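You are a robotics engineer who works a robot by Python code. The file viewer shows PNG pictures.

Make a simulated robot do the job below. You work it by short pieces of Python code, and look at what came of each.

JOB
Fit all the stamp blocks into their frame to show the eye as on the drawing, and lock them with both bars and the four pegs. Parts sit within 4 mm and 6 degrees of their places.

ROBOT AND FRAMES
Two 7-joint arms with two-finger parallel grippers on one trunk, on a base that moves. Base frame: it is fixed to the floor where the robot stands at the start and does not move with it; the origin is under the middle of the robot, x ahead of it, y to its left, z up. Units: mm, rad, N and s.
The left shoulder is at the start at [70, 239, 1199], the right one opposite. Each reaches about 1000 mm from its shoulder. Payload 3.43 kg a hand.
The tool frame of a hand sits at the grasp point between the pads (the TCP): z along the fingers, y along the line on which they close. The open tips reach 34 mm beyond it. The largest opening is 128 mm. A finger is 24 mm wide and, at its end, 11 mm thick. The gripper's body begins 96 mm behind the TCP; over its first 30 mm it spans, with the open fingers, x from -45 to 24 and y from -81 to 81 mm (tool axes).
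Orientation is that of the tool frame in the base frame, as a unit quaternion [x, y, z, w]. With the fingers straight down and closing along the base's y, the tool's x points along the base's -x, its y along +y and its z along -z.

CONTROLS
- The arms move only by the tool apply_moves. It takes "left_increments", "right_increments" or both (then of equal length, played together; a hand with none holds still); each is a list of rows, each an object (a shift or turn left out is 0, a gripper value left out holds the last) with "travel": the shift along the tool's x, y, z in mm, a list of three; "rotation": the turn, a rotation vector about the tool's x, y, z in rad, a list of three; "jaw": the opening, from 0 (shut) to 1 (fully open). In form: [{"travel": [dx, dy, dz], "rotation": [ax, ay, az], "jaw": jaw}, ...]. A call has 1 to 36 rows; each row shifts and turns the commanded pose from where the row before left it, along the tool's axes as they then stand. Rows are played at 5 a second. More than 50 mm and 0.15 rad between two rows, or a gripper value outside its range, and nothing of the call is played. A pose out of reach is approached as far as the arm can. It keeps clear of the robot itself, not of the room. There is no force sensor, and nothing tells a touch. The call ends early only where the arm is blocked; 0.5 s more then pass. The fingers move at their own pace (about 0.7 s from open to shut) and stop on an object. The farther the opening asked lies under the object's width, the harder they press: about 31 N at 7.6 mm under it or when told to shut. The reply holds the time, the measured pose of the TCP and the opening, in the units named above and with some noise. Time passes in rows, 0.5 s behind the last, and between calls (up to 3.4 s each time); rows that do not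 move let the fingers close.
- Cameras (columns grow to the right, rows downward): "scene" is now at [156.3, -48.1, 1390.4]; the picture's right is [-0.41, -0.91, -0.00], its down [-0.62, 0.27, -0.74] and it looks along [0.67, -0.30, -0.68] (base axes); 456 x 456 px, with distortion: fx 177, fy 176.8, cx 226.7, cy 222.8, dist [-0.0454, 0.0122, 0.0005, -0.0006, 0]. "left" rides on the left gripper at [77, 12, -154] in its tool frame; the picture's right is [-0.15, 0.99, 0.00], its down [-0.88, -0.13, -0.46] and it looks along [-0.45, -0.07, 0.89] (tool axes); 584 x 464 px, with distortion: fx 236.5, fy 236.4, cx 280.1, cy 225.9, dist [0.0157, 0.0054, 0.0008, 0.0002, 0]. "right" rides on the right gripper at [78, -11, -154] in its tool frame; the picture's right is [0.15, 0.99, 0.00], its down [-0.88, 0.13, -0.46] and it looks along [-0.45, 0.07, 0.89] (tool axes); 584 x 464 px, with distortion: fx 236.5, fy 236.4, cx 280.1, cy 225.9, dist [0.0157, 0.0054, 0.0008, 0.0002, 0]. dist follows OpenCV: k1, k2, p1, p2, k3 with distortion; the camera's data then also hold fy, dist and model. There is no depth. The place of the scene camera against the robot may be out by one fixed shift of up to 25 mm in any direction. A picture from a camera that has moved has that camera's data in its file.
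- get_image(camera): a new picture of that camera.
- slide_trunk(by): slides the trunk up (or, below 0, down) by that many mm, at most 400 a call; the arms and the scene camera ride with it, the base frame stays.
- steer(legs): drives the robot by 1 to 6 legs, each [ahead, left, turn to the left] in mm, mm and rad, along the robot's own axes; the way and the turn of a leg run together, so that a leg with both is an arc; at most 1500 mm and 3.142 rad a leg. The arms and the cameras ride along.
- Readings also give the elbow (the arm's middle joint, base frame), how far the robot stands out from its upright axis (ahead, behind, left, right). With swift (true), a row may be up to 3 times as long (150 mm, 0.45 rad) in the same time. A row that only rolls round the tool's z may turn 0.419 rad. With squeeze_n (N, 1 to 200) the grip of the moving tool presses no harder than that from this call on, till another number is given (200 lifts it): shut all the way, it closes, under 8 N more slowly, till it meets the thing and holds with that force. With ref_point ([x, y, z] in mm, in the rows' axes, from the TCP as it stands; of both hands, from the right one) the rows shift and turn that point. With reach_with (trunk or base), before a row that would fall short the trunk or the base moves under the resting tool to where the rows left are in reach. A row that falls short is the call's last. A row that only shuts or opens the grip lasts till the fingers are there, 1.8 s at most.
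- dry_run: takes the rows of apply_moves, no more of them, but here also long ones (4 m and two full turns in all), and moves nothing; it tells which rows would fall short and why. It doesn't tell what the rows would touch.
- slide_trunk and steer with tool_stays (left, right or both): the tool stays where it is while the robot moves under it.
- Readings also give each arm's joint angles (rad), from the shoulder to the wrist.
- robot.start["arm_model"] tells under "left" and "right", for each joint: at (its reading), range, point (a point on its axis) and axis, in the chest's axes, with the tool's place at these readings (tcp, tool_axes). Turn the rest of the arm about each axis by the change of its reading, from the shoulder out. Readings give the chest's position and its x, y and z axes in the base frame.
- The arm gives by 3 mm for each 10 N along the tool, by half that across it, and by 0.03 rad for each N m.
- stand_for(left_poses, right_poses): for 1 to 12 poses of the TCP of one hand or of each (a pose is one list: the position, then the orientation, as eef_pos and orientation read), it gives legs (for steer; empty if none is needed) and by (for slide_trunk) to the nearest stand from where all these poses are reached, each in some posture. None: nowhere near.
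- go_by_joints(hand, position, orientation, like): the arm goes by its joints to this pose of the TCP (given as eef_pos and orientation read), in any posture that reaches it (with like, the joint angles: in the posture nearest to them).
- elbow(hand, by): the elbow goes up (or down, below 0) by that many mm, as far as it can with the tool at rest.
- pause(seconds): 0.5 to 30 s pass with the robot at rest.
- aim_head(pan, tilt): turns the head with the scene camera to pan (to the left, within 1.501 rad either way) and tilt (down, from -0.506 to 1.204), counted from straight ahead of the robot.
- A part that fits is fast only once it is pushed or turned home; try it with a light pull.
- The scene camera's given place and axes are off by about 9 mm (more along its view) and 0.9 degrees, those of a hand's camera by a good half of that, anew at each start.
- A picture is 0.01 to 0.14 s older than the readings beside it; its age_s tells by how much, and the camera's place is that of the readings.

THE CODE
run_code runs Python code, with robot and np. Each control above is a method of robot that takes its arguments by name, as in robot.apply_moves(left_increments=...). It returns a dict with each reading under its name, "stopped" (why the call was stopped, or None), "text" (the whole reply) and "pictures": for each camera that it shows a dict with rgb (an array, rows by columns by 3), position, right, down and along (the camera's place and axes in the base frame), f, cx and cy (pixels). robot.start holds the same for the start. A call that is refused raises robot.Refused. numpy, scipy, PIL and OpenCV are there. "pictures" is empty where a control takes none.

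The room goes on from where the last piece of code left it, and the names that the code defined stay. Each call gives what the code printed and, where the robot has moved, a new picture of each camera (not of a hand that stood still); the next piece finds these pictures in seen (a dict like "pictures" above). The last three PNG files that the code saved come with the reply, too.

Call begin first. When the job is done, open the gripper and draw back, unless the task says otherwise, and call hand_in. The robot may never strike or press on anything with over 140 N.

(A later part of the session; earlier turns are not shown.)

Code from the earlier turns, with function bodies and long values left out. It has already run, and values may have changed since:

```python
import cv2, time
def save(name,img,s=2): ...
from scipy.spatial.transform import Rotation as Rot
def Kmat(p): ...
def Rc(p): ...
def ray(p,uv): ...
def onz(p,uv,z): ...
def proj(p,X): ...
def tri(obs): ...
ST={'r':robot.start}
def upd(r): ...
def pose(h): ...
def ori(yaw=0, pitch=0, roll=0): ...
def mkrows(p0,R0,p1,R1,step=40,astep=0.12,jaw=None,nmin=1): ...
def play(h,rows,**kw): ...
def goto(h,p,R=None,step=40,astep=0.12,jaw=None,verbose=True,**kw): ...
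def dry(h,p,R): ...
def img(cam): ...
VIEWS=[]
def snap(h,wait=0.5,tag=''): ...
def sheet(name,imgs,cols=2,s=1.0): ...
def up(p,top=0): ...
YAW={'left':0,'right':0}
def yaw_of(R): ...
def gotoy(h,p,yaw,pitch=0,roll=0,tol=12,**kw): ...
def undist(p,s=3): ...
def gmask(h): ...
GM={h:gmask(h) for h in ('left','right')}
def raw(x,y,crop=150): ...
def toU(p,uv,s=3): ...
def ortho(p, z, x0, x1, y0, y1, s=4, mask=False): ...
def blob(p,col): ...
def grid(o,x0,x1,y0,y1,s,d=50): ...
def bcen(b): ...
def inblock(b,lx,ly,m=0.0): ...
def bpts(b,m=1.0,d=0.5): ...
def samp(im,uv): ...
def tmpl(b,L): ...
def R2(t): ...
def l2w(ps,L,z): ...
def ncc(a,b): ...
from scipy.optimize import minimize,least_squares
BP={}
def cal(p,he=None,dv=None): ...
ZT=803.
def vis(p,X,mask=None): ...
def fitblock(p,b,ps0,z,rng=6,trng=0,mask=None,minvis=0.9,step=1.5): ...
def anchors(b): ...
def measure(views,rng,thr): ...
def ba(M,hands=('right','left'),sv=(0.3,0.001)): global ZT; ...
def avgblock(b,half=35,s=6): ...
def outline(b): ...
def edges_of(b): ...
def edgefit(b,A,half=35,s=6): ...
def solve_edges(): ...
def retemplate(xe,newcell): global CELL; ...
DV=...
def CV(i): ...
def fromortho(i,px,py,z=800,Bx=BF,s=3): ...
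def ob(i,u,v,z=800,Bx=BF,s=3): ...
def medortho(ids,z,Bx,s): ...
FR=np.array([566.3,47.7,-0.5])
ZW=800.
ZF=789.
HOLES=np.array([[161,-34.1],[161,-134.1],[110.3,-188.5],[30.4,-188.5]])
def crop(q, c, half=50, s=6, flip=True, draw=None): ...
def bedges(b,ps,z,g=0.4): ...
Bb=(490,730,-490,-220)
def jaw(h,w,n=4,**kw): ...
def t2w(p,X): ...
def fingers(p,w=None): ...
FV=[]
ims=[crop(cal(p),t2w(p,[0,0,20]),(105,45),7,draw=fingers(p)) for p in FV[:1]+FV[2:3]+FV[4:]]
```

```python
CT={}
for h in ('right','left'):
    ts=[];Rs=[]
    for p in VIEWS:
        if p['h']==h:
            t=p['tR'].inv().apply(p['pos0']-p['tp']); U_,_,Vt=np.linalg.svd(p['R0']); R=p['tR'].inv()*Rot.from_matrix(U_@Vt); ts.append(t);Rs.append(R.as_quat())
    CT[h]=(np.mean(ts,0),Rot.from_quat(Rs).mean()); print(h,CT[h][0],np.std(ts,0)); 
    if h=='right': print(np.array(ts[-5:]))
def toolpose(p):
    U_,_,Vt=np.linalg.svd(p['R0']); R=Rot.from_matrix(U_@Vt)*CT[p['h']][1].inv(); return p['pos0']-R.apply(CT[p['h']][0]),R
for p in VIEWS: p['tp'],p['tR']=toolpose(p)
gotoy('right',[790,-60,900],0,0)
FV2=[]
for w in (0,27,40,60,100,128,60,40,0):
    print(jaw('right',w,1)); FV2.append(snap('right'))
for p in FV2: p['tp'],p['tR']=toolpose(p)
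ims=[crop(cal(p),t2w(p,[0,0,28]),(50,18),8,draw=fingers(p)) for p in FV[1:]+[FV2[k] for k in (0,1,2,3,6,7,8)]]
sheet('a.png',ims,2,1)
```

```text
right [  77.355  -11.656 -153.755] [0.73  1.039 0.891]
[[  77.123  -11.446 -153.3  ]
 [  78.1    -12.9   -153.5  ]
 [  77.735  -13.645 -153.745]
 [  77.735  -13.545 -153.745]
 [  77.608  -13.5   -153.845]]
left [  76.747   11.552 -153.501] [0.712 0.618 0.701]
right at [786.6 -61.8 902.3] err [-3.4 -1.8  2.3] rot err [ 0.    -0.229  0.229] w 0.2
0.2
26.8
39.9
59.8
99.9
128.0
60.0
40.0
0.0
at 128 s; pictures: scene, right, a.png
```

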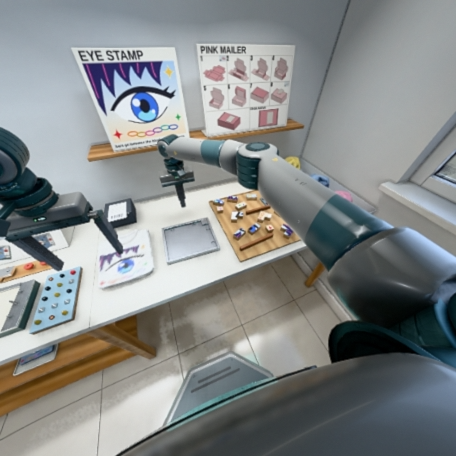

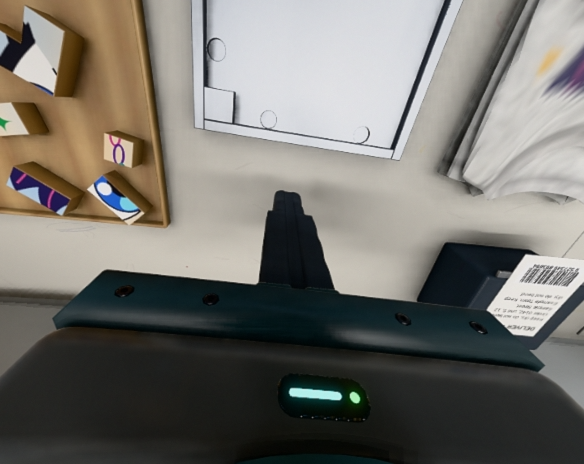

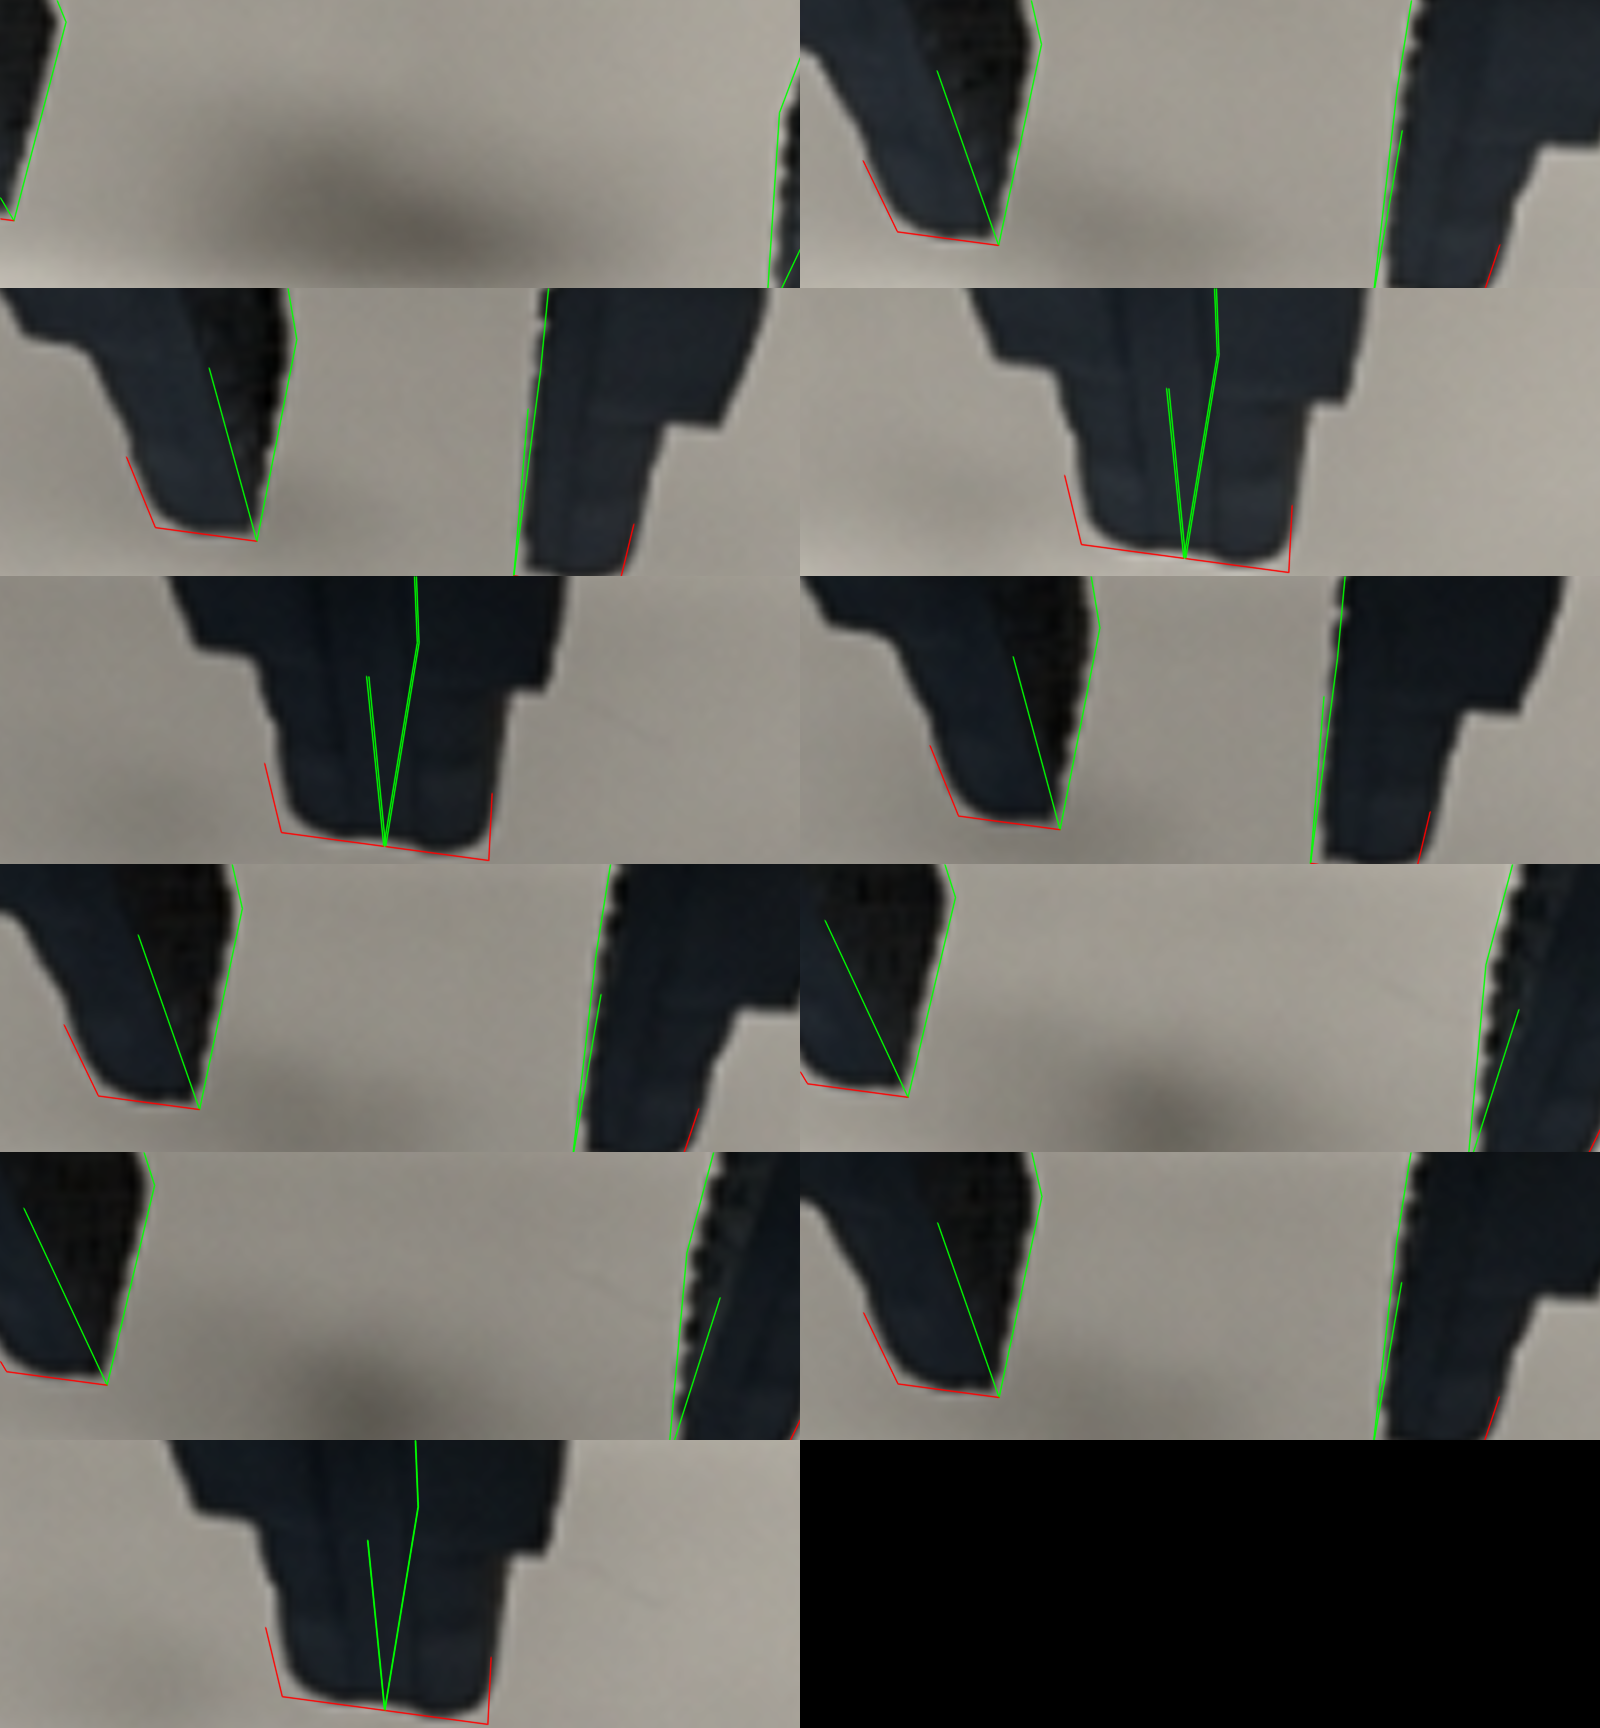

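```python
def snap(h,wait=0.5,tag='',keep=True):
    if wait: upd(robot.pause(seconds=wait))
    p=dict(img(h)); p['h']=h; p['tag']=tag
    p['ep'],p['eR']=pose(h); p['w']=ST['r'][h+'_gripper_width']; p['q']=ST['r'][h+'_joint angles']; p['chest']=ST['r']['chest position']
    p['pos0']=np.array(p['position']); p['R0']=Rc(p).copy(); p['i']=len(VIEWS)
    p['tp'],p['tR']=toolpose(p)
    if keep: VIEWS.append(p)
    return p
jaw('right',128,1)
gotoy('right',[640,-340,900],-45,0)
def vispose(p,bl=('O','J','R','C','I','G')):
    q=cal(p); d=[]
    for b in bl:
        ps,s=fitblock(q,b,BP[b],ZT,1.5)
        if ps is not None and s>.9: d.append(BP[b][:2]-ps[:2])
    return np.mean(d,0)
TEST=[]
cmd=np.zeros(3)
for d in [(0,0,0),(0,0,0),(1,0,0),(1,0,0),(1,0,0),(-1,0,0),(-1,0,0),(0,1,0),(0,1,0),(0,-1,0),(0,0,-1),(0,0,-1),(0,0,1),(10,0,0),(-10,0,0),(0,0,-20),(0,0,20)]:
    R=pose('right')[1]; r=play('right',[{'travel':R.inv().apply(d).tolist()}]); e0=pose('right')[0]; cmd=cmd+d
    p=snap('right',keep=False); v=vispose(p); TEST.append(p)
    print(cmd,'e0',e0-cmd,'e',p['ep']-cmd,'cam',p['tp']-cmd,'vis',p['tp'][:2]+v-cmd[:2],p['chest'])
```

```text
right at [ 638.3 -339.3  900.2] err [-1.7  0.7  0.2] rot err [ 0.318 -0.132 -0.028] w 127.8
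[0. 0. 0.] e0 [ 638.5 -339.1  899.9] e [ 638.4 -339.1  899.9] cam [ 637.385 -339.388  900.158] vis [ 637.821 -338.495] [4.3, -0.8, 1206.1]
[0. 0. 0.] e0 [ 638.4 -339.1  899.9] e [ 638.4 -339.1  899.9] cam [ 637.276 -339.495  900.157] vis [ 637.805 -338.581] [4.3, -0.8, 1206.1]
[1. 0. 0.] e0 [ 636.8 -338.7  900. ] e [ 637.  -338.7  899.9] cam [ 638.798 -338.281  899.56 ] vis [ 638.167 -339.044] [4.3, -0.8, 1206.1]
[2. 0. 0.] e0 [ 639.3 -340.   900.5] e [ 639.3 -340.   900.5] cam [ 638.658 -338.425  899.256] vis [ 639.254 -339.814] [4.3, -0.8, 1206.1]
[3. 0. 0.] e0 [ 637.7 -340.4  899.2] e [ 637.8 -340.3  899.1] cam [ 639.645 -339.742  898.727] vis [ 639.341 -340.114] [4.3, -0.8, 1206.1]
[2. 0. 0.] e0 [ 639.8 -339.3  899.1] e [ 639.7 -339.3  898.9] cam [ 640.142 -340.437  899.343] vis [ 639.258 -339.451] [4.3, -0.8, 1206.1]
[1. 0. 0.] e0 [ 637.3 -340.4  900.9] e [ 637.4 -340.4  901. ] cam [ 639.094 -340.152  898.958] vis [ 639.487 -340.272] [4.3, -0.8, 1206.1]
[1. 1. 0.] e0 [ 638.5 -340.4  900. ] e [ 638.5 -340.3  899.9] cam [ 639.153 -339.414  899.41 ] vis [ 639.691 -340.313] [4.3, -0.8, 1206.1]
[1. 2. 0.] e0 [ 639.  -341.1  900.1] e [ 639.1 -341.   900. ] cam [ 639.255 -340.449  899.429] vis [ 640.193 -340.007] [4.3, -0.8, 1206.1]
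[1. 1. 0.] e0 [ 638.9 -339.7  900. ] e [ 638.8 -339.8  899.9] cam [ 639.517 -340.517  900.355] vis [ 639.509 -339.949] [4.3, -0.8, 1206.1]
[ 1.  1. -1.] e0 [ 638.8 -339.9  899.1] e [ 638.8 -339.8  898.9] cam [ 639.799 -340.319  898.732] vis [ 639.861 -340.034] [4.3, -0.8, 1206.1]
[ 1.  1. -2.] e0 [ 638.8 -339.8  899.9] e [ 640.  -339.8  898.5] cam [ 638.879 -340.576  897.828] vis [ 640.54  -340.354] [4.3, -0.8, 1206.1]
[ 1.  1. -1.] e0 [ 640.  -339.8  897.7] e [ 640.6 -339.8  899.3] cam [ 638.522 -340.176  899.828] vis [ 639.594 -339.735] [4.3, -0.8, 1206.1]
[11.  1. -1.] e0 [ 639.6 -340.3  898.8] e [ 639.6 -340.2  898.9] cam [ 639.48  -340.111  899.387] vis [ 639.559 -339.76 ] [4.4, -0.7, 1206.1]
[ 1.  1. -1.] e0 [ 639.6 -340.9  899.5] e [ 639.3 -341.4  899.7] cam [ 638.814 -340.365  899.721] vis [ 638.897 -340.395] [4.2, -0.8, 1206.1]
[  1.   1. -21.] e0 [ 639.6 -340.2  899.1] e [ 639.3 -340.1  899. ] cam [ 638.75  -339.902  899.165] vis [ 639.708 -340.341] [4.3, -0.8, 1206.1]
[ 1.  1. -1.] e0 [ 638.8 -339.9  898.6] e [ 639.1 -339.8  898.6] cam [ 639.383 -340.493  899.094] vis [ 639.779 -340.299] [4.2, -0.8, 1206.1]
at 150 s; pictures: scene, right
```

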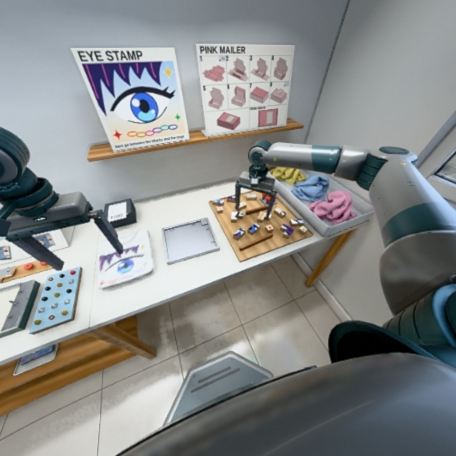

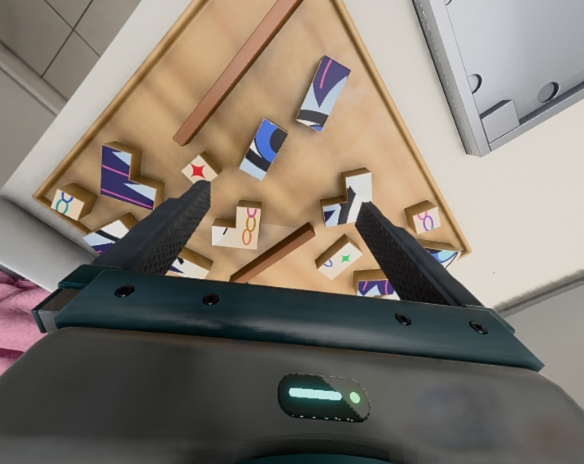

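```python
def pnp(p,bl=None,poses=None,z=None,mask=None,prior=(1.0,0.004)):
    q=cal(p); ob_=[]; poses=poses or BP; z=z or ZT
    for b in (bl or poses):
        ps,s=fitblock(q,b,poses[b],z,1.5,mask=mask)
        if ps is not None and s>.9: ob_.append((l2w(poses[b],anchors(b),z),proj(q,l2w(ps,anchors(b),z))))
    X=np.concatenate([o[0] for o in ob_]);uv=np.concatenate([o[1] for o in ob_])
    r=least_squares(lambda dv:np.r_[(proj(cal(p,dv=dv),X)-uv).ravel()/.1,dv/np.repeat(prior,3)],np.zeros(6),loss='soft_l1',x_scale=[1,1,1,.004,.004,.004])
    return r.x,len(ob_)
def true_tool(p,dv):
    q0=cal(p);q=cal(p,dv=dv); D=Rot.from_matrix(Rc(q)@Rc(q0).T)
    return q['position']+D.apply(p['tp']-q0['position']),D*p['tR']
cmd=np.zeros(3)
for p,d in zip(TEST,[(0,0,0),(0,0,0),(1,0,0),(1,0,0),(1,0,0),(-1,0,0),(-1,0,0),(0,1,0),(0,1,0),(0,-1,0),(0,0,-1),(0,0,-1),(0,0,1),(10,0,0),(-10,0,0),(0,0,-20),(0,0,20)]):
    cmd=cmd+d; dv,n=pnp(p); t,R=true_tool(p,dv)
    print(cmd,n,t-cmd,np.degrees((R*ori(-45).inv()).as_rotvec()),'| cam',np.degrees((p['tR']*ori(-45).inv()).as_rotvec()),'e',np.degrees((p['eR']*ori(-45).inv()).as_rotvec()))
```

```text
[0. 0. 0.] 7 [ 638.147 -338.645  899.438] [ 0.175 -0.199 -0.034] | cam [ 0.178 -0.232 -0.098] e [ 0.212 -0.088 -0.028]
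[0. 0. 0.] 7 [ 638.118 -338.744  899.464] [ 0.183 -0.202 -0.039] | cam [ 0.178 -0.231 -0.104] e [ 0.168 -0.194 -0.028]
[1. 0. 0.] 7 [ 638.177 -339.015  899.295] [ 0.169 -0.207 -0.045] | cam [ 0.201 -0.161  0.033] e [ 0.168 -0.194 -0.028]
[2. 0. 0.] 7 [ 639.118 -339.617  899.217] [ 0.188 -0.208 -0.042] | cam [ 0.304 -0.142 -0.078] e [ 0.212 -0.088  0.078]
[3. 0. 0.] 7 [ 639.091 -339.897  898.997] [ 0.155 -0.242 -0.048] | cam [ 0.248 -0.165 -0.047] e [ 0.318 -0.132 -0.028]
[2. 0. 0.] 7 [ 639.294 -339.613  898.908] [ 0.232 -0.176 -0.048] | cam [ 0.176 -0.127 -0.049] e [ 0.318 -0.132 -0.028]
[1. 0. 0.] 7 [ 639.033 -340.177  899.678] [ 0.159 -0.224 -0.062] | cam [ 0.142 -0.116 -0.07 ] e [ 0.318 -0.132 -0.028]
[1. 1. 0.] 7 [ 639.441 -340.136  899.557] [ 0.153 -0.235 -0.05 ] | cam [ 0.234 -0.14  -0.078] e [ 0.256  0.018 -0.178]
[1. 2. 0.] 7 [ 639.904 -340.145  899.395] [ 0.171 -0.209 -0.049] | cam [ 0.085 -0.048 -0.019] e [ 0.318 -0.132 -0.028]
[1. 1. 0.] 7 [ 639.668 -340.098  899.321] [ 0.219 -0.178 -0.047] | cam [ 0.23  -0.087 -0.072] e [ 0.318 -0.132 -0.028]
[ 1.  1. -1.] 7 [ 639.705 -340.028  899.047] [ 0.166 -0.213 -0.05 ] | cam [ 0.141 -0.183 -0.038] e [ 0.318 -0.132 -0.028]
[ 1.  1. -2.] 7 [ 639.757 -339.989  899.26 ] [ 0.16  -0.22  -0.055] | cam [ 0.231 -0.062 -0.036] e [ 0.318 -0.132 -0.028]
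[ 1.  1. -1.] 7 [ 639.898 -339.913  898.931] [ 0.179 -0.208 -0.041] | cam [ 0.177 -0.205 -0.085] e [ 0.318 -0.132 -0.028]
[11.  1. -1.] 10 [ 639.428 -340.02   898.867] [ 0.205 -0.171 -0.041] | cam [ 0.114 -0.032 -0.056] e [ 0.318 -0.132 -0.028]
[ 1.  1. -1.] 7 [ 639.105 -340.51   898.82 ] [ 0.21  -0.194 -0.048] | cam [ 0.228 -0.145 -0.02 ] e [ 0.318 -0.132 -0.028]
[  1.   1. -21.] 7 [ 639.544 -340.249  899.239] [ 0.179 -0.187 -0.04 ] | cam [ 0.241 -0.103 -0.084] e [ 0.318 -0.132 -0.028]
[ 1.  1. -1.] 7 [ 639.615 -340.405  898.762] [ 0.176 -0.198 -0.047] | cam [ 0.134 -0.052  0.003] e [ 0.274 -0.237 -0.028]
at 150 s; pictures: none, as the robot has not moved
```

```python
EST={'right':[np.array([640.6,-339.3,897.9]),Rot.from_rotvec(np.radians([.18,-.2,-.05]))*ori(-45)],'left':list(pose('left'))}
def fuse(h,p,R,k):
    E=EST[h]; E[0]=E[0]+k*(p-E[0]); E[1]=Rot.from_rotvec(k*(R*E[1].inv()).as_rotvec())*E[1]
def mv(pos=None,yaw=None,h='right',step=40,astep=0.14,pitch=0,roll=0,k=None,w=None,tol=5,quiet=True,**kw):
    # straight move from the estimated pose; k: how far the reading corrects the estimate
    p0,R0=EST[h]; p1=p0.copy() if pos is None else np.array(pos,float); y0=YAW[h]; y1=y0 if yaw is None else yaw
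    R1=R0 if yaw is None else ori(y1,pitch,roll)
    n=max(1,int(np.ceil(abs(y1-y0)/120))); rows=[]; pa,Ra=p0,R0
    for i in range(1,n+1):
        pb=p0+(p1-p0)*i/n; Rb=R1 if i==n else ori(y0+(y1-y0)*i/n,pitch*i/n,roll*i/n)
        rows+=mkrows(pa,Ra,pb,Rb,step,astep,None if w is None else np.clip(w/128,0,1)); pa,Ra=pb,Rb
    r=play(h,rows,**kw); pm,Rm=pose(h); d=pm-p1; a=(Rm*R1.inv()).magnitude()
    if r['stopped'] or np.linalg.norm(d)>tol or a>0.04:
        EST[h]=[pm,Rm]; YAW[h]=y1+((yaw_of(Rm)-y1+180)%360-180); print(r['text']); raise RuntimeError('did not arrive: %s %.3f'%(d,a))
    EST[h]=[p1,R1]; YAW[h]=y1
    if k is None: k=0.4 if np.linalg.norm(p1-p0)>60 or abs(y1-y0)>20 else 0.12
    fuse(h,pm,Rm,k)
    if not quiet: print('at',p1,'reads',d)
    return d
def rel(d,h='right',**kw): return mv(EST[h][0]+np.array(d,float),h=h,**kw)
def look(h='right',k=0.3,wait=0.5):
    # picture whose camera pose is taken from the filtered tool pose
    p=snap(h,wait); fuse(h,p['tp'],p['tR'],k); p['tp'],p['tR']=EST[h][0].copy(),EST[h][1]
    p['pos0']=p['tp']+p['tR'].apply(CT[h][0]); p['R0']=(p['tR']*CT[h][1]).as_matrix()
    q=cal(p); q['mask']=wmask(q); return q
def wmask(q):
    m=np.full((464,584),255,np.uint8); w=q['w']
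    body=[(28,308),(72,264),(106,268),(478,302),(515,325),(545,368),(584,400),(584,464),(0,464),(0,345),(35,335)] if q['h']=='right' else [(25,385),(72,322),(490,274),(528,294),(542,345),(584,380),(584,464),(0,464),(0,410)]
    cv2.fillPoly(m,[np.array(body,np.int32)],0)
    for s in (-1,1):
        for z0,z1,t in ((0,34.5,13),(-100,3,23)):
            X=[[x,s*y,z] for x in (-12.5,12.5) for y in (w/2-.3,w/2+t) for z in (z0,z1)]
            cv2.fillConvexPoly(m,cv2.convexHull(np.round(proj(q,t2w(q,X))).astype(np.int32)),0)
    return cv2.erode(m,np.ones((3,3),np.uint8))
def f2w(L,z,F=None):
    F=FR if F is None else F
    return l2w(F,np.array(L,float).reshape(-1,2),z)
def w2f(ps,F=None):
    F=FR if F is None else F
    xy=(np.array(ps[:2])-F[:2])@R2(F[2]); return np.r_[xy,(ps[2]-F[2]+180)%360-180] if len(ps)>2 else xy
def circ(c,r,n=24): t=np.linspace(0,2*np.pi,n+1); return np.c_[c[0]+r*np.cos(t),c[1]+r*np.sin(t)]
def fdraw(F=None):
    o=[f2w([[-10,10],[180,10],[180,-208],[-10,-208],[-10,10]],ZW,F),f2w([[0,0],[170,0],[170,-170],[142,-170],[142,-198],[0,-198],[0,0]],ZW,F)]
    return o+[(f2w(circ(c,8.75),ZF,F),(255,0,0)) for c in HOLES]
def fitframe(q,F0=None,rng=2.5,mask=None,verbose=False):
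    # thin dark line at the outer top edge where that edge is a silhouette + joints + holes (dark lines)
    F0=FR if F0 is None else np.array(F0,float); m=q['mask'] if mask is None else mask
    g=cv2.cvtColor(q['rgb'],cv2.COLOR_RGB2GRAY).astype(np.float32)
    cam=w2f(q['position'][:2],F0); segs=[]
    T=np.linspace(0.02,0.98,60)[:,None]
    def seg(a,b,n): a=np.array(a,float);b=np.array(b,float); segs.append((a+(b-a)*T,np.tile(n,(len(T),1)).astype(float),ZW,1.0))
    if cam[0]>-10: seg([-10,10],[-10,-208],[-1,0])
    if cam[0]<180: seg([180,10],[180,-208],[1,0])
    if cam[1]<10: seg([-10,10],[180,10],[0,1])
    if cam[1]>-208: seg([-10,-208],[180,-208],[0,-1])
    for c in HOLES: P_=circ(c,8.75,24)[:-1]; segs.append((P_,(P_-c)/8.75,ZF,0.5))
    L=np.concatenate([s[0] for s in segs]);N=np.concatenate([s[1] for s in segs]);Z=np.concatenate([np.full(len(s[0]),s[2]) for s in segs])
    def W(F,d): X=f2w(L+N*d,0,F); X[:,2]=Z; return X
    ok=vis(q,W(F0,0),cv2.erode(m,np.ones((7,7),np.uint8))); L,N,Z=L[ok],N[ok],Z[ok]
    def sc(F):
        a,b,c=[samp(g,proj(q,W(F,d)))[:,0] for d in (-1.2,0,1.2)]
        return -np.clip(np.minimum((a+c)/2-b,np.minimum(a,c)-b+8),-10,25).mean()
    gg=np.arange(-rng,rng+.01,.5)
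    cen=np.array([85,-99.])
    def full(x): return np.r_[F0[:2]+R2(F0[2])@cen+x[:2]-R2(F0[2]+x[2])@cen,F0[2]+x[2]]
    x0=np.array(min([(dx,dy,dt) for dx in gg for dy in gg for dt in np.arange(-rng*.3,rng*.3+.01,.25)],key=lambda x:sc(full(np.array(x)))))
    r=minimize(lambda x:sc(full(x)),x0,method='Nelder-Mead',options={'initial_simplex':np.r_[[x0],x0+np.diag([.3,.3,.15])],'xatol':.02})
    return full(r.x),-r.fun,len(L)
for i in (25,26,28,29):
    q=CV(i); q['mask']=GM['right']; print(i,fitframe(q))
mv([640,-200,930],-90); mv([640,-70,900],-90)
q=look(); print(fitframe(q))
save('a.png',crop(q,f2w([85,-99],ZW)[0],(160,130),4,draw=fdraw()),1)
```

```text
25 (array([563.314,  48.176,   0.094]), np.float64(6.731237411499023), 122)
26 (array([566.123,  48.587,  -0.456]), np.float64(13.66015338897705), 175)
28 (array([566.021,  48.306,  -0.5  ]), np.float64(9.421483039855957), 315)
29 (array([566.103,  49.149,  -0.451]), np.float64(6.56019926071167), 278)
(array([564.427,  47.531,  -0.254]), np.float64(7.892419815063477), 290)
at 154 s; pictures: scene, right, a.png
```

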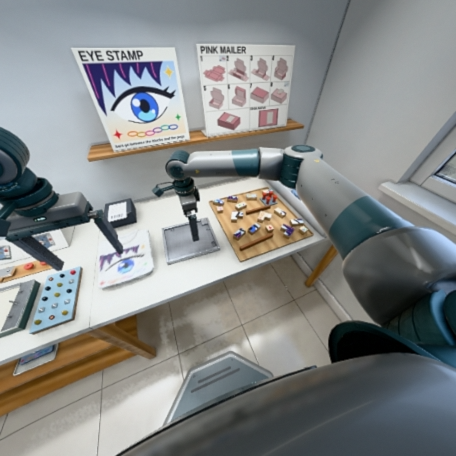

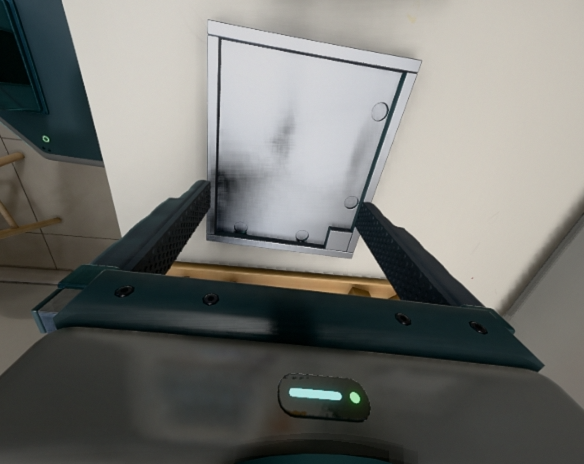

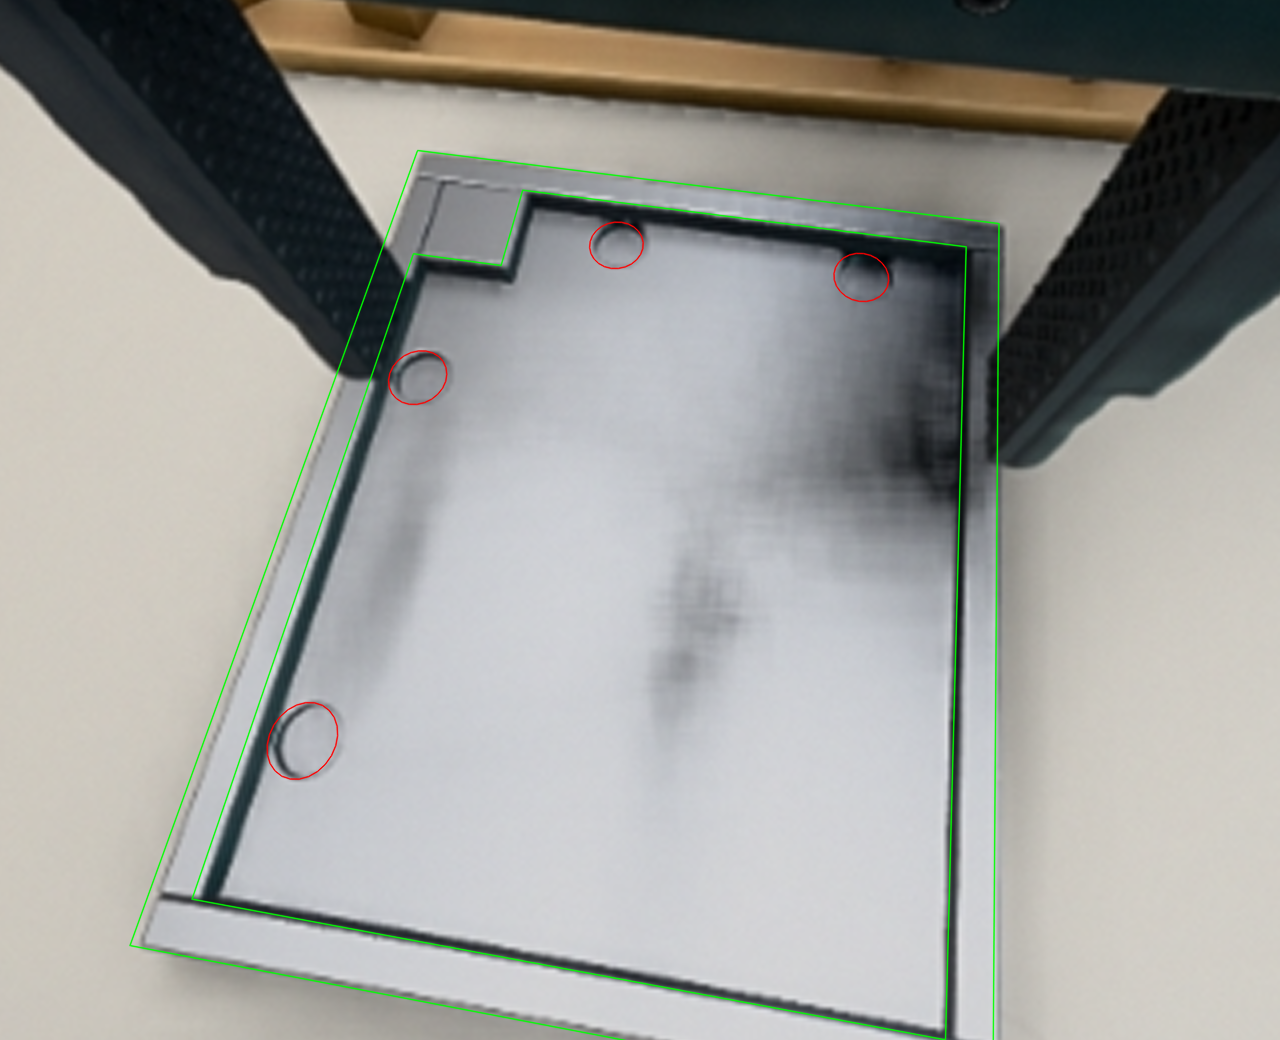

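```python
p=VIEWS[-1]; print('est',p['tp'],np.degrees((p['tR']*ori(-90).inv()).as_rotvec()),'e',p['ep'],np.degrees((p['eR']*ori(-90).inv()).as_rotvec()))
p2=snap('right',keep=False); print('cam',p2['tp'],np.degrees((p2['tR']*ori(-90).inv()).as_rotvec()),p2['chest'])
# dark-line observations of the frame
FM=dict(xn=-10.,xf=180.,yl=10.,yr=-208.,hr=8.75)
def frameobs(q,F,sr=2.5):
    m=cv2.erode(q['mask'],np.ones((5,5),np.uint8)); g=cv2.cvtColor(q['rgb'],cv2.COLOR_RGB2GRAY).astype(np.float32)
    cam=w2f(q['position'][:2],F); ds=np.arange(-sr-1.2,sr+1.21,.1); out=[]
    def probe(kind,L,N,z):
        X=f2w((L[:,None,:]+ds[None,:,None]*N[:,None,:]).reshape(-1,2),z,F)
        if not vis(q,X,m).all(): return
        v=samp(g,proj(q,X)).reshape(len(L),len(ds)).mean(0); a,b,c=v[:-24],v[12:-12],v[24:]
        s=np.minimum(a,c)-b; s2=(a+c)/2-b; k=(s+s2).argmax()
        if s[k]<2.5 or k in (0,len(s)-1): return
        d=ds[12+k]; j=len(L)//2
        out.append((kind,proj(q,f2w(L[j]+d*N[j],z,F)[0]),s[k]))
    for kind,a,b,n,ok in [('xn',[FM['xn'],10],[FM['xn'],-208],[-1,0],cam[0]>-8),('xf',[FM['xf'],10],[FM['xf'],-208],[1,0],cam[0]<178),('yl',[-10,FM['yl']],[180,FM['yl']],[0,1],cam[1]<8),('yr',[-10,FM['yr']],[180,FM['yr']],[0,-1],cam[1]>-206)]:
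        if not ok: continue
        a=np.array(a);b=np.array(b)
        for t in np.linspace(.02,.9,12): probe(kind,a+(b-a)*np.linspace(t,t+.08,15)[:,None],np.tile(n,(15,1)),ZW)
    for k,c in enumerate(HOLES):
        v=cam-c; a0=np.arctan2(v[1],v[0])
        # near rim and flanks only: the far side shows the hole's wall
        for a in a0+np.radians([-90,-60,-30,0,30,60,90]):
            t=a+np.radians(np.linspace(-12,12,7)); N=np.c_[np.cos(t),np.sin(t)]; probe(k,c+FM['hr']*N,N,ZF)
    return out
def frameres(q,F,obs,fm=None,holes=None,zw=None,zf=None):
    fm=fm or FM; holes=HOLES if holes is None else holes
    d=ray(q,np.array([o[1] for o in obs])); o0=q['position']
    z=np.array([(zw or ZW) if isinstance(o[0],str) else (zf or ZF) for o in obs])
    L=((o0+d*((z-o0[2])/d[:,2])[:,None])[:,:2]-F[:2])@R2(F[2])
    return np.array([(l[0 if o[0][0]=='x' else 1]-fm[o[0]]) if isinstance(o[0],str) else np.linalg.norm(l-holes[o[0]])-fm['hr'] for l,o in zip(L,obs)])
FR0=np.array([503.7,21.8,1.4]); DATA=[]
for i in (0,1,2,4,6,9,15,16,17,18,24,25,26,27,28,29,p['i']):
    q=CV(i); q['mask']=GM[q['h']]; old=i<=24
    F=fitframe(q,FR0 if old else FR)[0] if i in (0,1,2,16,17,p['i']) else (FR0 if old else FR)
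    o=frameobs(q,F); print(i,len(o),F)
    if len(o)>8: DATA.append((i,old,o))
def res(x):
    fm=dict(xn=-10.,xf=x[6],yl=10.,yr=x[7],hr=x[8]); H=x[9:17].reshape(4,2); r=[]
    for k,(i,old,o) in enumerate(DATA):
        dv=x[19+6*k:25+6*k]; q=cal(VIEWS[i],dv=DV.get(i,np.zeros(6))+dv)
        r.append(frameres(q,x[0:3] if old else x[3:6],o,fm,H,x[17],x[18])/.2); r.append(dv/np.repeat((.6,.0015) if i not in DV else (.3,.001),3))
    return np.concatenate(r)
x0=np.r_[FR0,FR,180,-208,8.75,HOLES.ravel(),800,789,np.zeros(6*len(DATA))]
r=least_squares(res,x0,loss='cauchy',x_scale='jac',max_nfev=30); x=r.x
print(x[:9],x[9:17].reshape(4,2),x[17:19],np.median(np.abs(r.fun))*.2)
for k,d in enumerate(DATA): print(d[0],x[19+6*k:22+6*k],np.degrees(x[22+6*k:25+6*k]))
```

```text
est [639.543 -70.394 900.069] [0.006 0.045 0.049] e [638.7 -70.4 899.7] [ 0.081 -0.081  0.162]
cam [639.872 -70.765 900.601] [0.096 0.074 0.159] [5.4, 1.1, 1204.5]
0 46 [503.372  21.658   1.424]
1 37 [503.442  21.226   1.543]
2 38 [504.058  21.004   1.517]
4 40 [503.7  21.8   1.4]
6 5 [503.7  21.8   1.4]
9 20 [503.7  21.8   1.4]
15 24 [503.7  21.8   1.4]
16 53 [503.151  21.497   1.389]
17 47 [503.317  21.659   1.408]
18 18 [503.7  21.8   1.4]
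24 27 [503.7  21.8   1.4]
25 20 [566.3  47.7  -0.5]
26 36 [566.3  47.7  -0.5]
27 28 [566.3  47.7  -0.5]
28 57 [566.3  47.7  -0.5]
29 55 [566.3  47.7  -0.5]
44 57 [564.43   47.537  -0.256]
[ 503.786   21.201    1.463  566.487   48.081   -0.503  178.934 -207.345    8.175] [[ 160.428  -34.349]
 [ 160.894 -134.232]
 [ 110.272 -188.669]
 [  30.3   -188.492]] [800.739 789.533] 0.09567554110269683
0 [-0.039 -0.073  0.582] [-0.006  0.001  0.009]
1 [ 0.11  -0.002  0.021] [0.004 0.015 0.004]
2 [-0.084  0.006 -0.638] [ 0.012 -0.026  0.027]
4 [-0.127  0.045  0.8  ] [-0.016 -0.043  0.01 ]
9 [-0.075 -0.023 -0.071] [ 0.012 -0.02   0.059]
15 [ 0.054 -0.07   0.016] [ 0.011  0.012 -0.   ]
16 [ 0.187 -0.271  0.082] [-0.029  0.037 -0.036]
17 [ 0.03   0.094 -0.009] [-0.008  0.016 -0.039]
18 [-0.063  0.023  0.09 ] [-0.008 -0.003 -0.003]
24 [-0.     0.106  0.025] [-0.032  0.09  -0.095]
25 [ 0.041 -0.063 -0.885] [ 0.053  0.042 -0.009]
26 [-0.038  0.079 -0.389] [-0.011 -0.03   0.003]
27 [-0.013  0.027  0.279] [-0.024 -0.014 -0.016]
28 [ 0.035 -0.196 -0.092] [-0.037  0.01  -0.085]
29 [ 0.43  -0.165  0.268] [-0.013 -0.029  0.034]
44 [ 1.18   0.045 -0.321] [0.031 0.02  0.065]
at 154 s; pictures: scene
```

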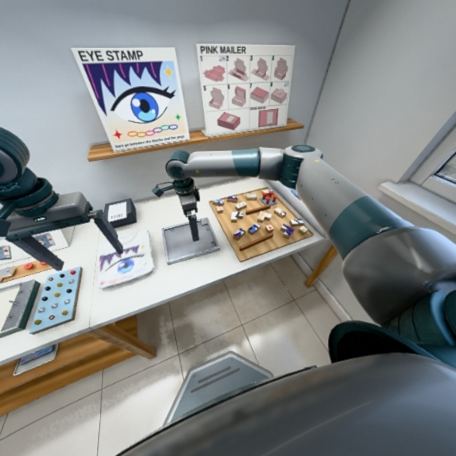

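```python
FM.update(xf=178.95,yr=-207.35,hr=8.2); HOLES=x[9:17].reshape(4,2).copy(); ZW=800.7; ZF=789.4; FR=x[3:6].copy(); FR_START=x[0:3].copy(); FR_MOVED=FR.copy()
def fdraw(F=None):
    o=[f2w([[-10,10],[179,10],[179,-207.4],[-10,-207.4],[-10,10]],ZW,F),f2w([[0,0],[169.3,0],[169.3,-170],[142,-170],[142,-197.6],[0,-197.6],[0,0]],ZW,F)]
    return o+[(f2w(circ(c,8.5),ZF,F),(255,0,0)) for c in HOLES]
CEN=np.array([85,-99.])
def fitF(q,F0=None,verbose=True):
    F0=FR.copy() if F0 is None else np.array(F0,float); F=F0.copy()
    def full(x): return np.r_[F0[:2]+R2(F0[2])@CEN+x[:2]-R2(F0[2]+x[2])@CEN,F0[2]+x[2]]
    for sr in (3.0,1.5):
        o=frameobs(q,F,sr)
        if len(o)<6: print('frame: too few edges',len(o)); return F0
        r=least_squares(lambda x:np.r_[frameres(q,full(x),o,zw=ZW+x[3],zf=ZF+x[3])/.25,x/[2,2,.5,.5]],np.zeros(4),loss='soft_l1' if sr>2 else 'cauchy')
        F=full(r.x)
    if verbose: print('frame',F,'moved',r.x,'n',len(o),sorted({str(k[0]) for k in o}),'res %.2f'%(np.median(np.abs(r.fun[:-4]))*.25))
    return F
FR=fitF(q)
def tipz(z): return z+34.
g=f2w([-5,-137],0)[0]
mv([g[0],g[1],tipz(820)],-90+FR[2],w=32)
q=look(); FR=fitF(q); g=f2w([-5,-137],0)[0]
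mv([g[0],g[1],tipz(794)],step=8,quiet=False)
print(jaw('right',0,1,squeeze_n=30))
q=look(); F1=fitF(q)
d=np.array([-.92,-.39,0])
print(rel(2*d,step=1,k=0)); q=look(k=0); F2=fitF(q); print(q['ep']-EST['right'][0])
save('a.png',crop(q,f2w([60,-110],ZW)[0],(160,120),4,draw=fdraw(F2)),1)
```

```text
frame [565.047  47.512  -0.432] moved [-1.317 -0.466  0.071 -0.242] n 57 ['0', '1', '2', '3', 'xf', 'xn', 'yl', 'yr'] res 0.10
frame [566.729  48.219  -0.412] moved [1.719 0.738 0.021 0.105] n 20 ['0', '1', '2', 'yl', 'yr'] res 0.12
at [560.745 -88.741 828.   ] reads [-0.545 -1.059  0.5  ]
9.9
frame [568.124  49.15   -0.801] moved [ 0.715  0.36  -0.39   0.575] n 11 ['0', '1', '2'] res 0.11
[ 0.102 -0.261 -0.717]
frame [566.058  48.207  -0.761] moved [-1.281 -0.525 -0.35   0.823] n 13 ['0', '1', '2'] res 0.15
[ 0.102 -0.261 -0.717]
at 160 s; pictures: scene, right, a.png
```

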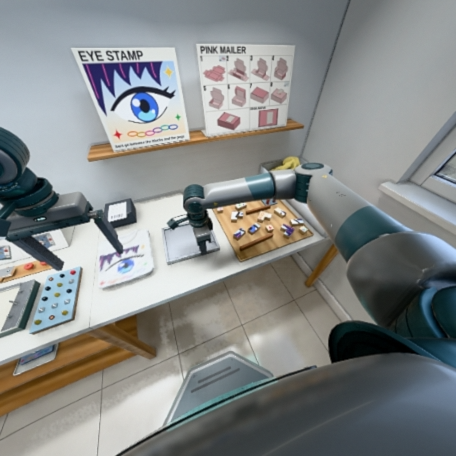

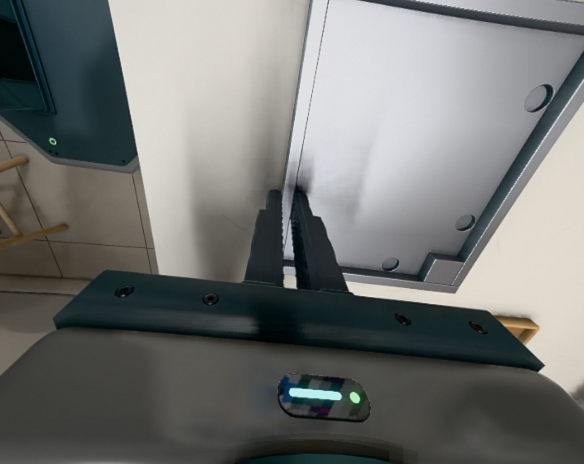

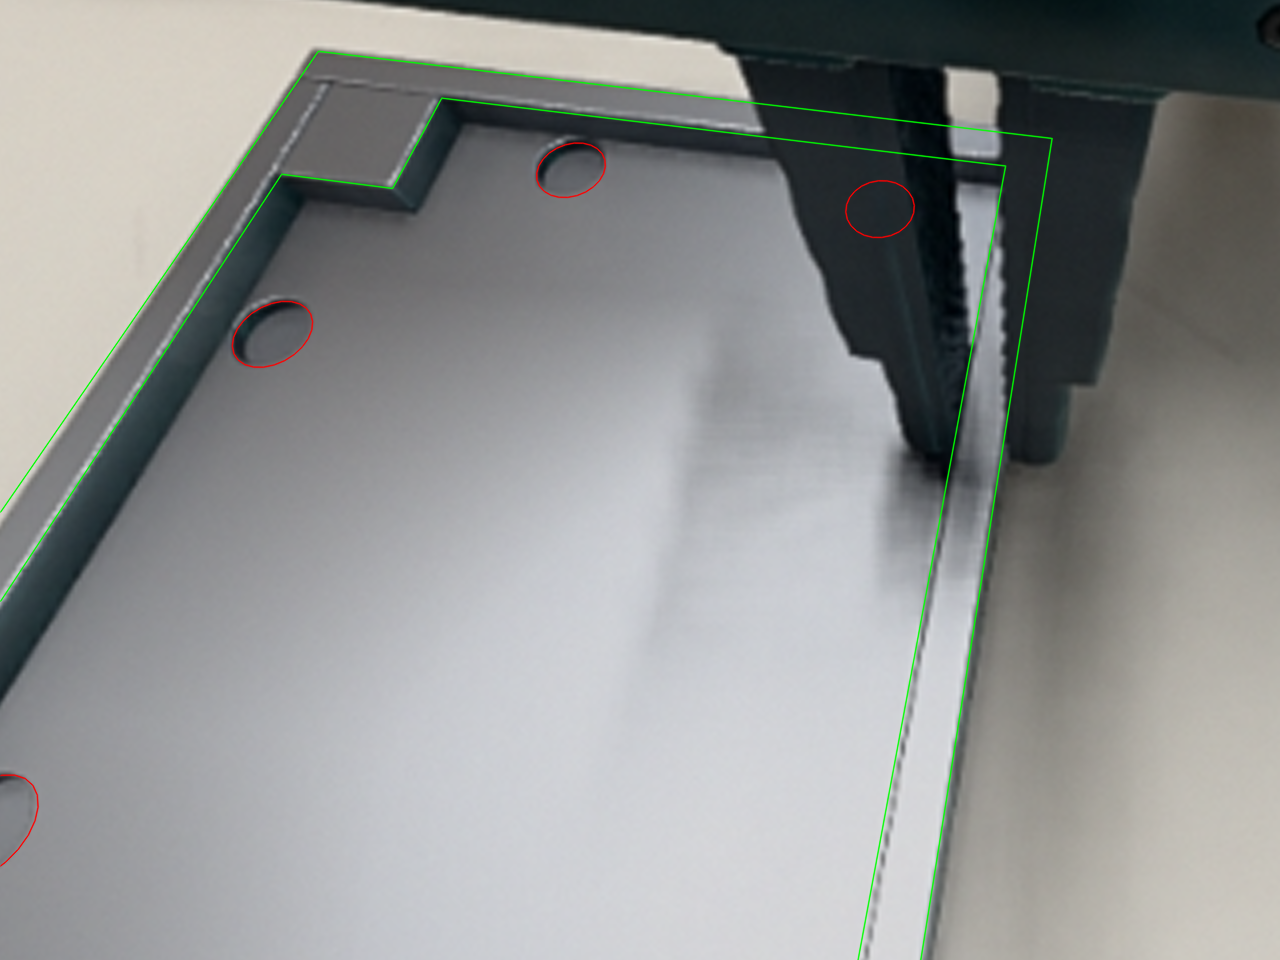

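```python
tot=2
for i in range(4):
    e=rel(2*d,step=1,k=0); tot+=2; print(tot,e,'lag',-e@d)
    if -e@d>2.2: print('resists'); break
```

```text
4 [ 1.842  0.519 -0.717] lag 1.8969053052305238
6 [ 3.382  0.999 -1.217] lag 3.5009053052304866
resists
at 161 s; pictures: scene
```

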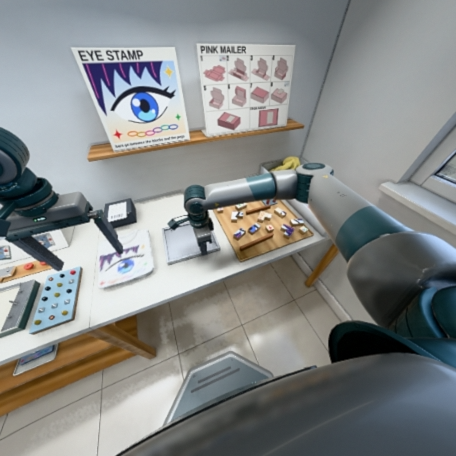

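```python
print(rel(-6*d,step=2,k=0))
print(jaw('right',30,1))
rel([0,0,50],step=15)
mv([640,-50,900],-90,w=100)
q=look(); FR=fitF(q,FR_MOVED)
save('a.png',crop(q,f2w([85,-99],ZW)[0],(160,130),4,draw=fdraw()),1)
```

```text
[-1.938 -1.341 -1.217]
29.7
frame [563.908  47.489  -0.411] moved [-2.418 -0.457  0.092 -0.446] n 45 ['0', '2', '3', 'xf', 'xn', 'yl', 'yr'] res 0.18
at 166 s; pictures: scene, right, a.png
```

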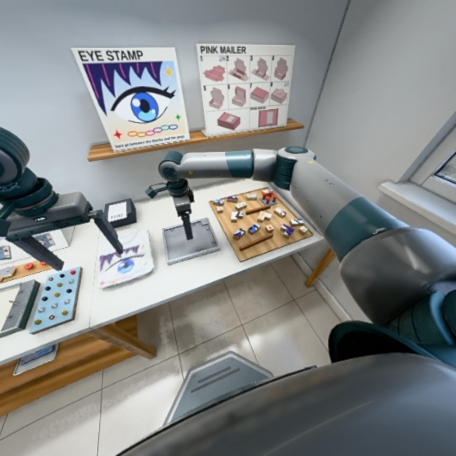

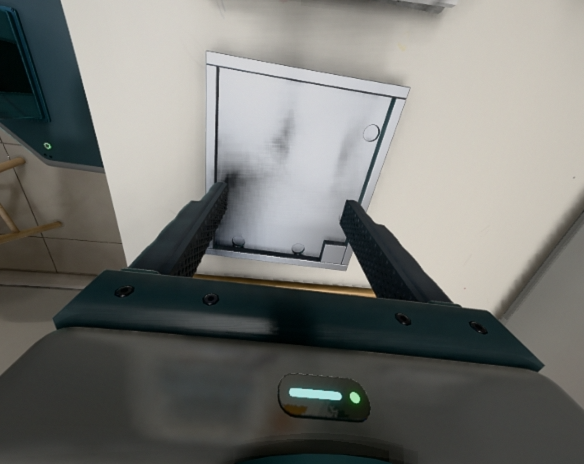

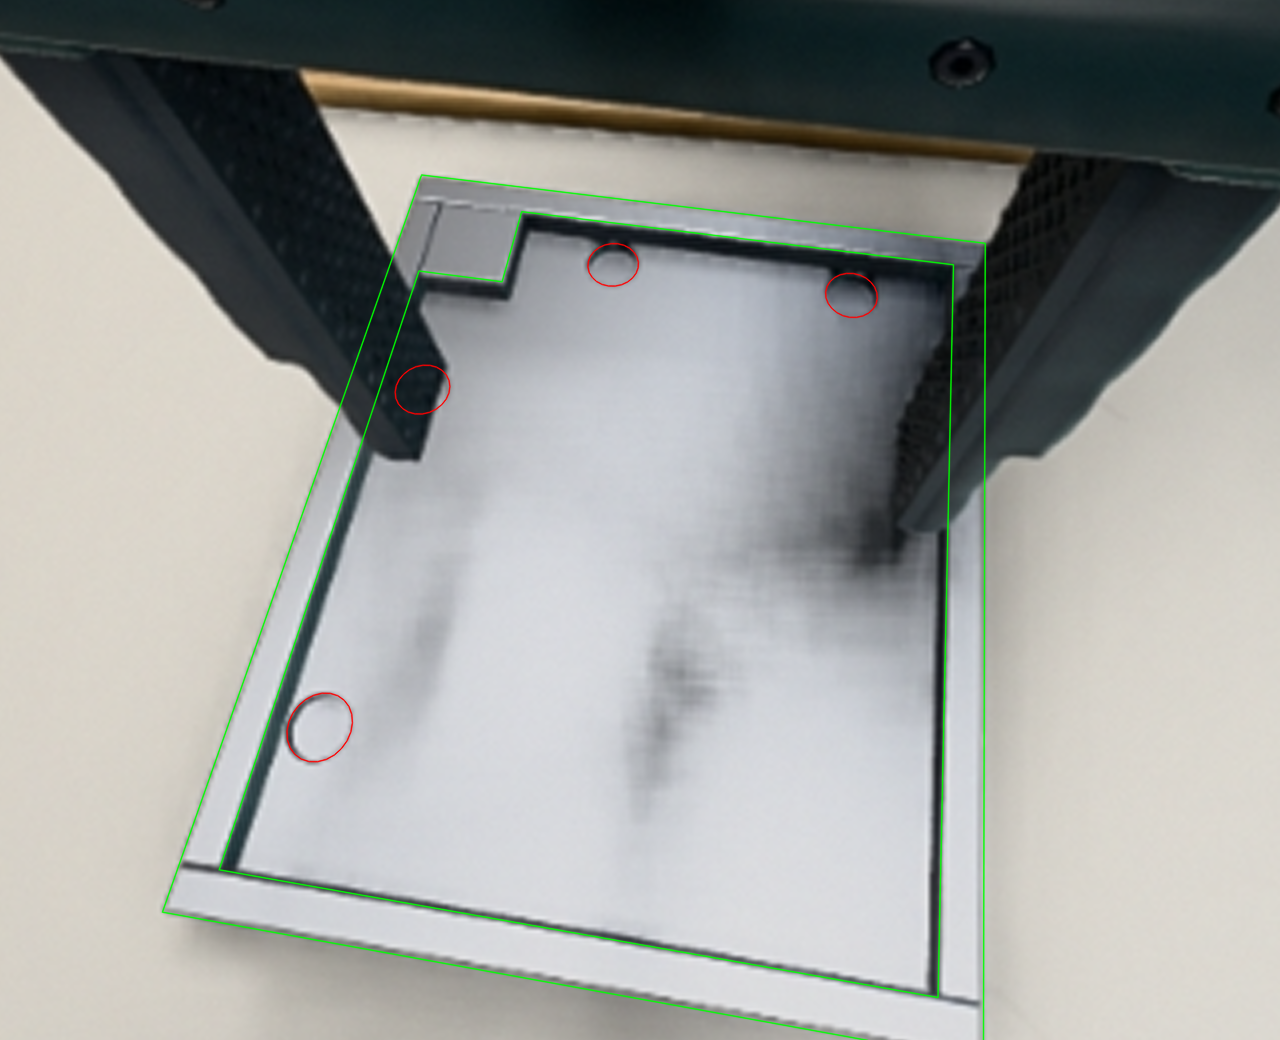

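```python
Bt=(470,870,-580,-200)
ids=[5,6,7,8,9,10,11,12,13,14,18,19,20,22]
save('a.png',grid(medortho(ids,795,Bt,3.5),*Bt,3.5,20),1)
Bp=(715,800,-545,-455)
sheet('b.png',[grid(medortho([10,12,13,19,20,11],z,Bp,6),*Bp,6,10) for z in (826,829,832,835)],2,1)
```

```text
at 166 s; pictures: a.png, b.png
```

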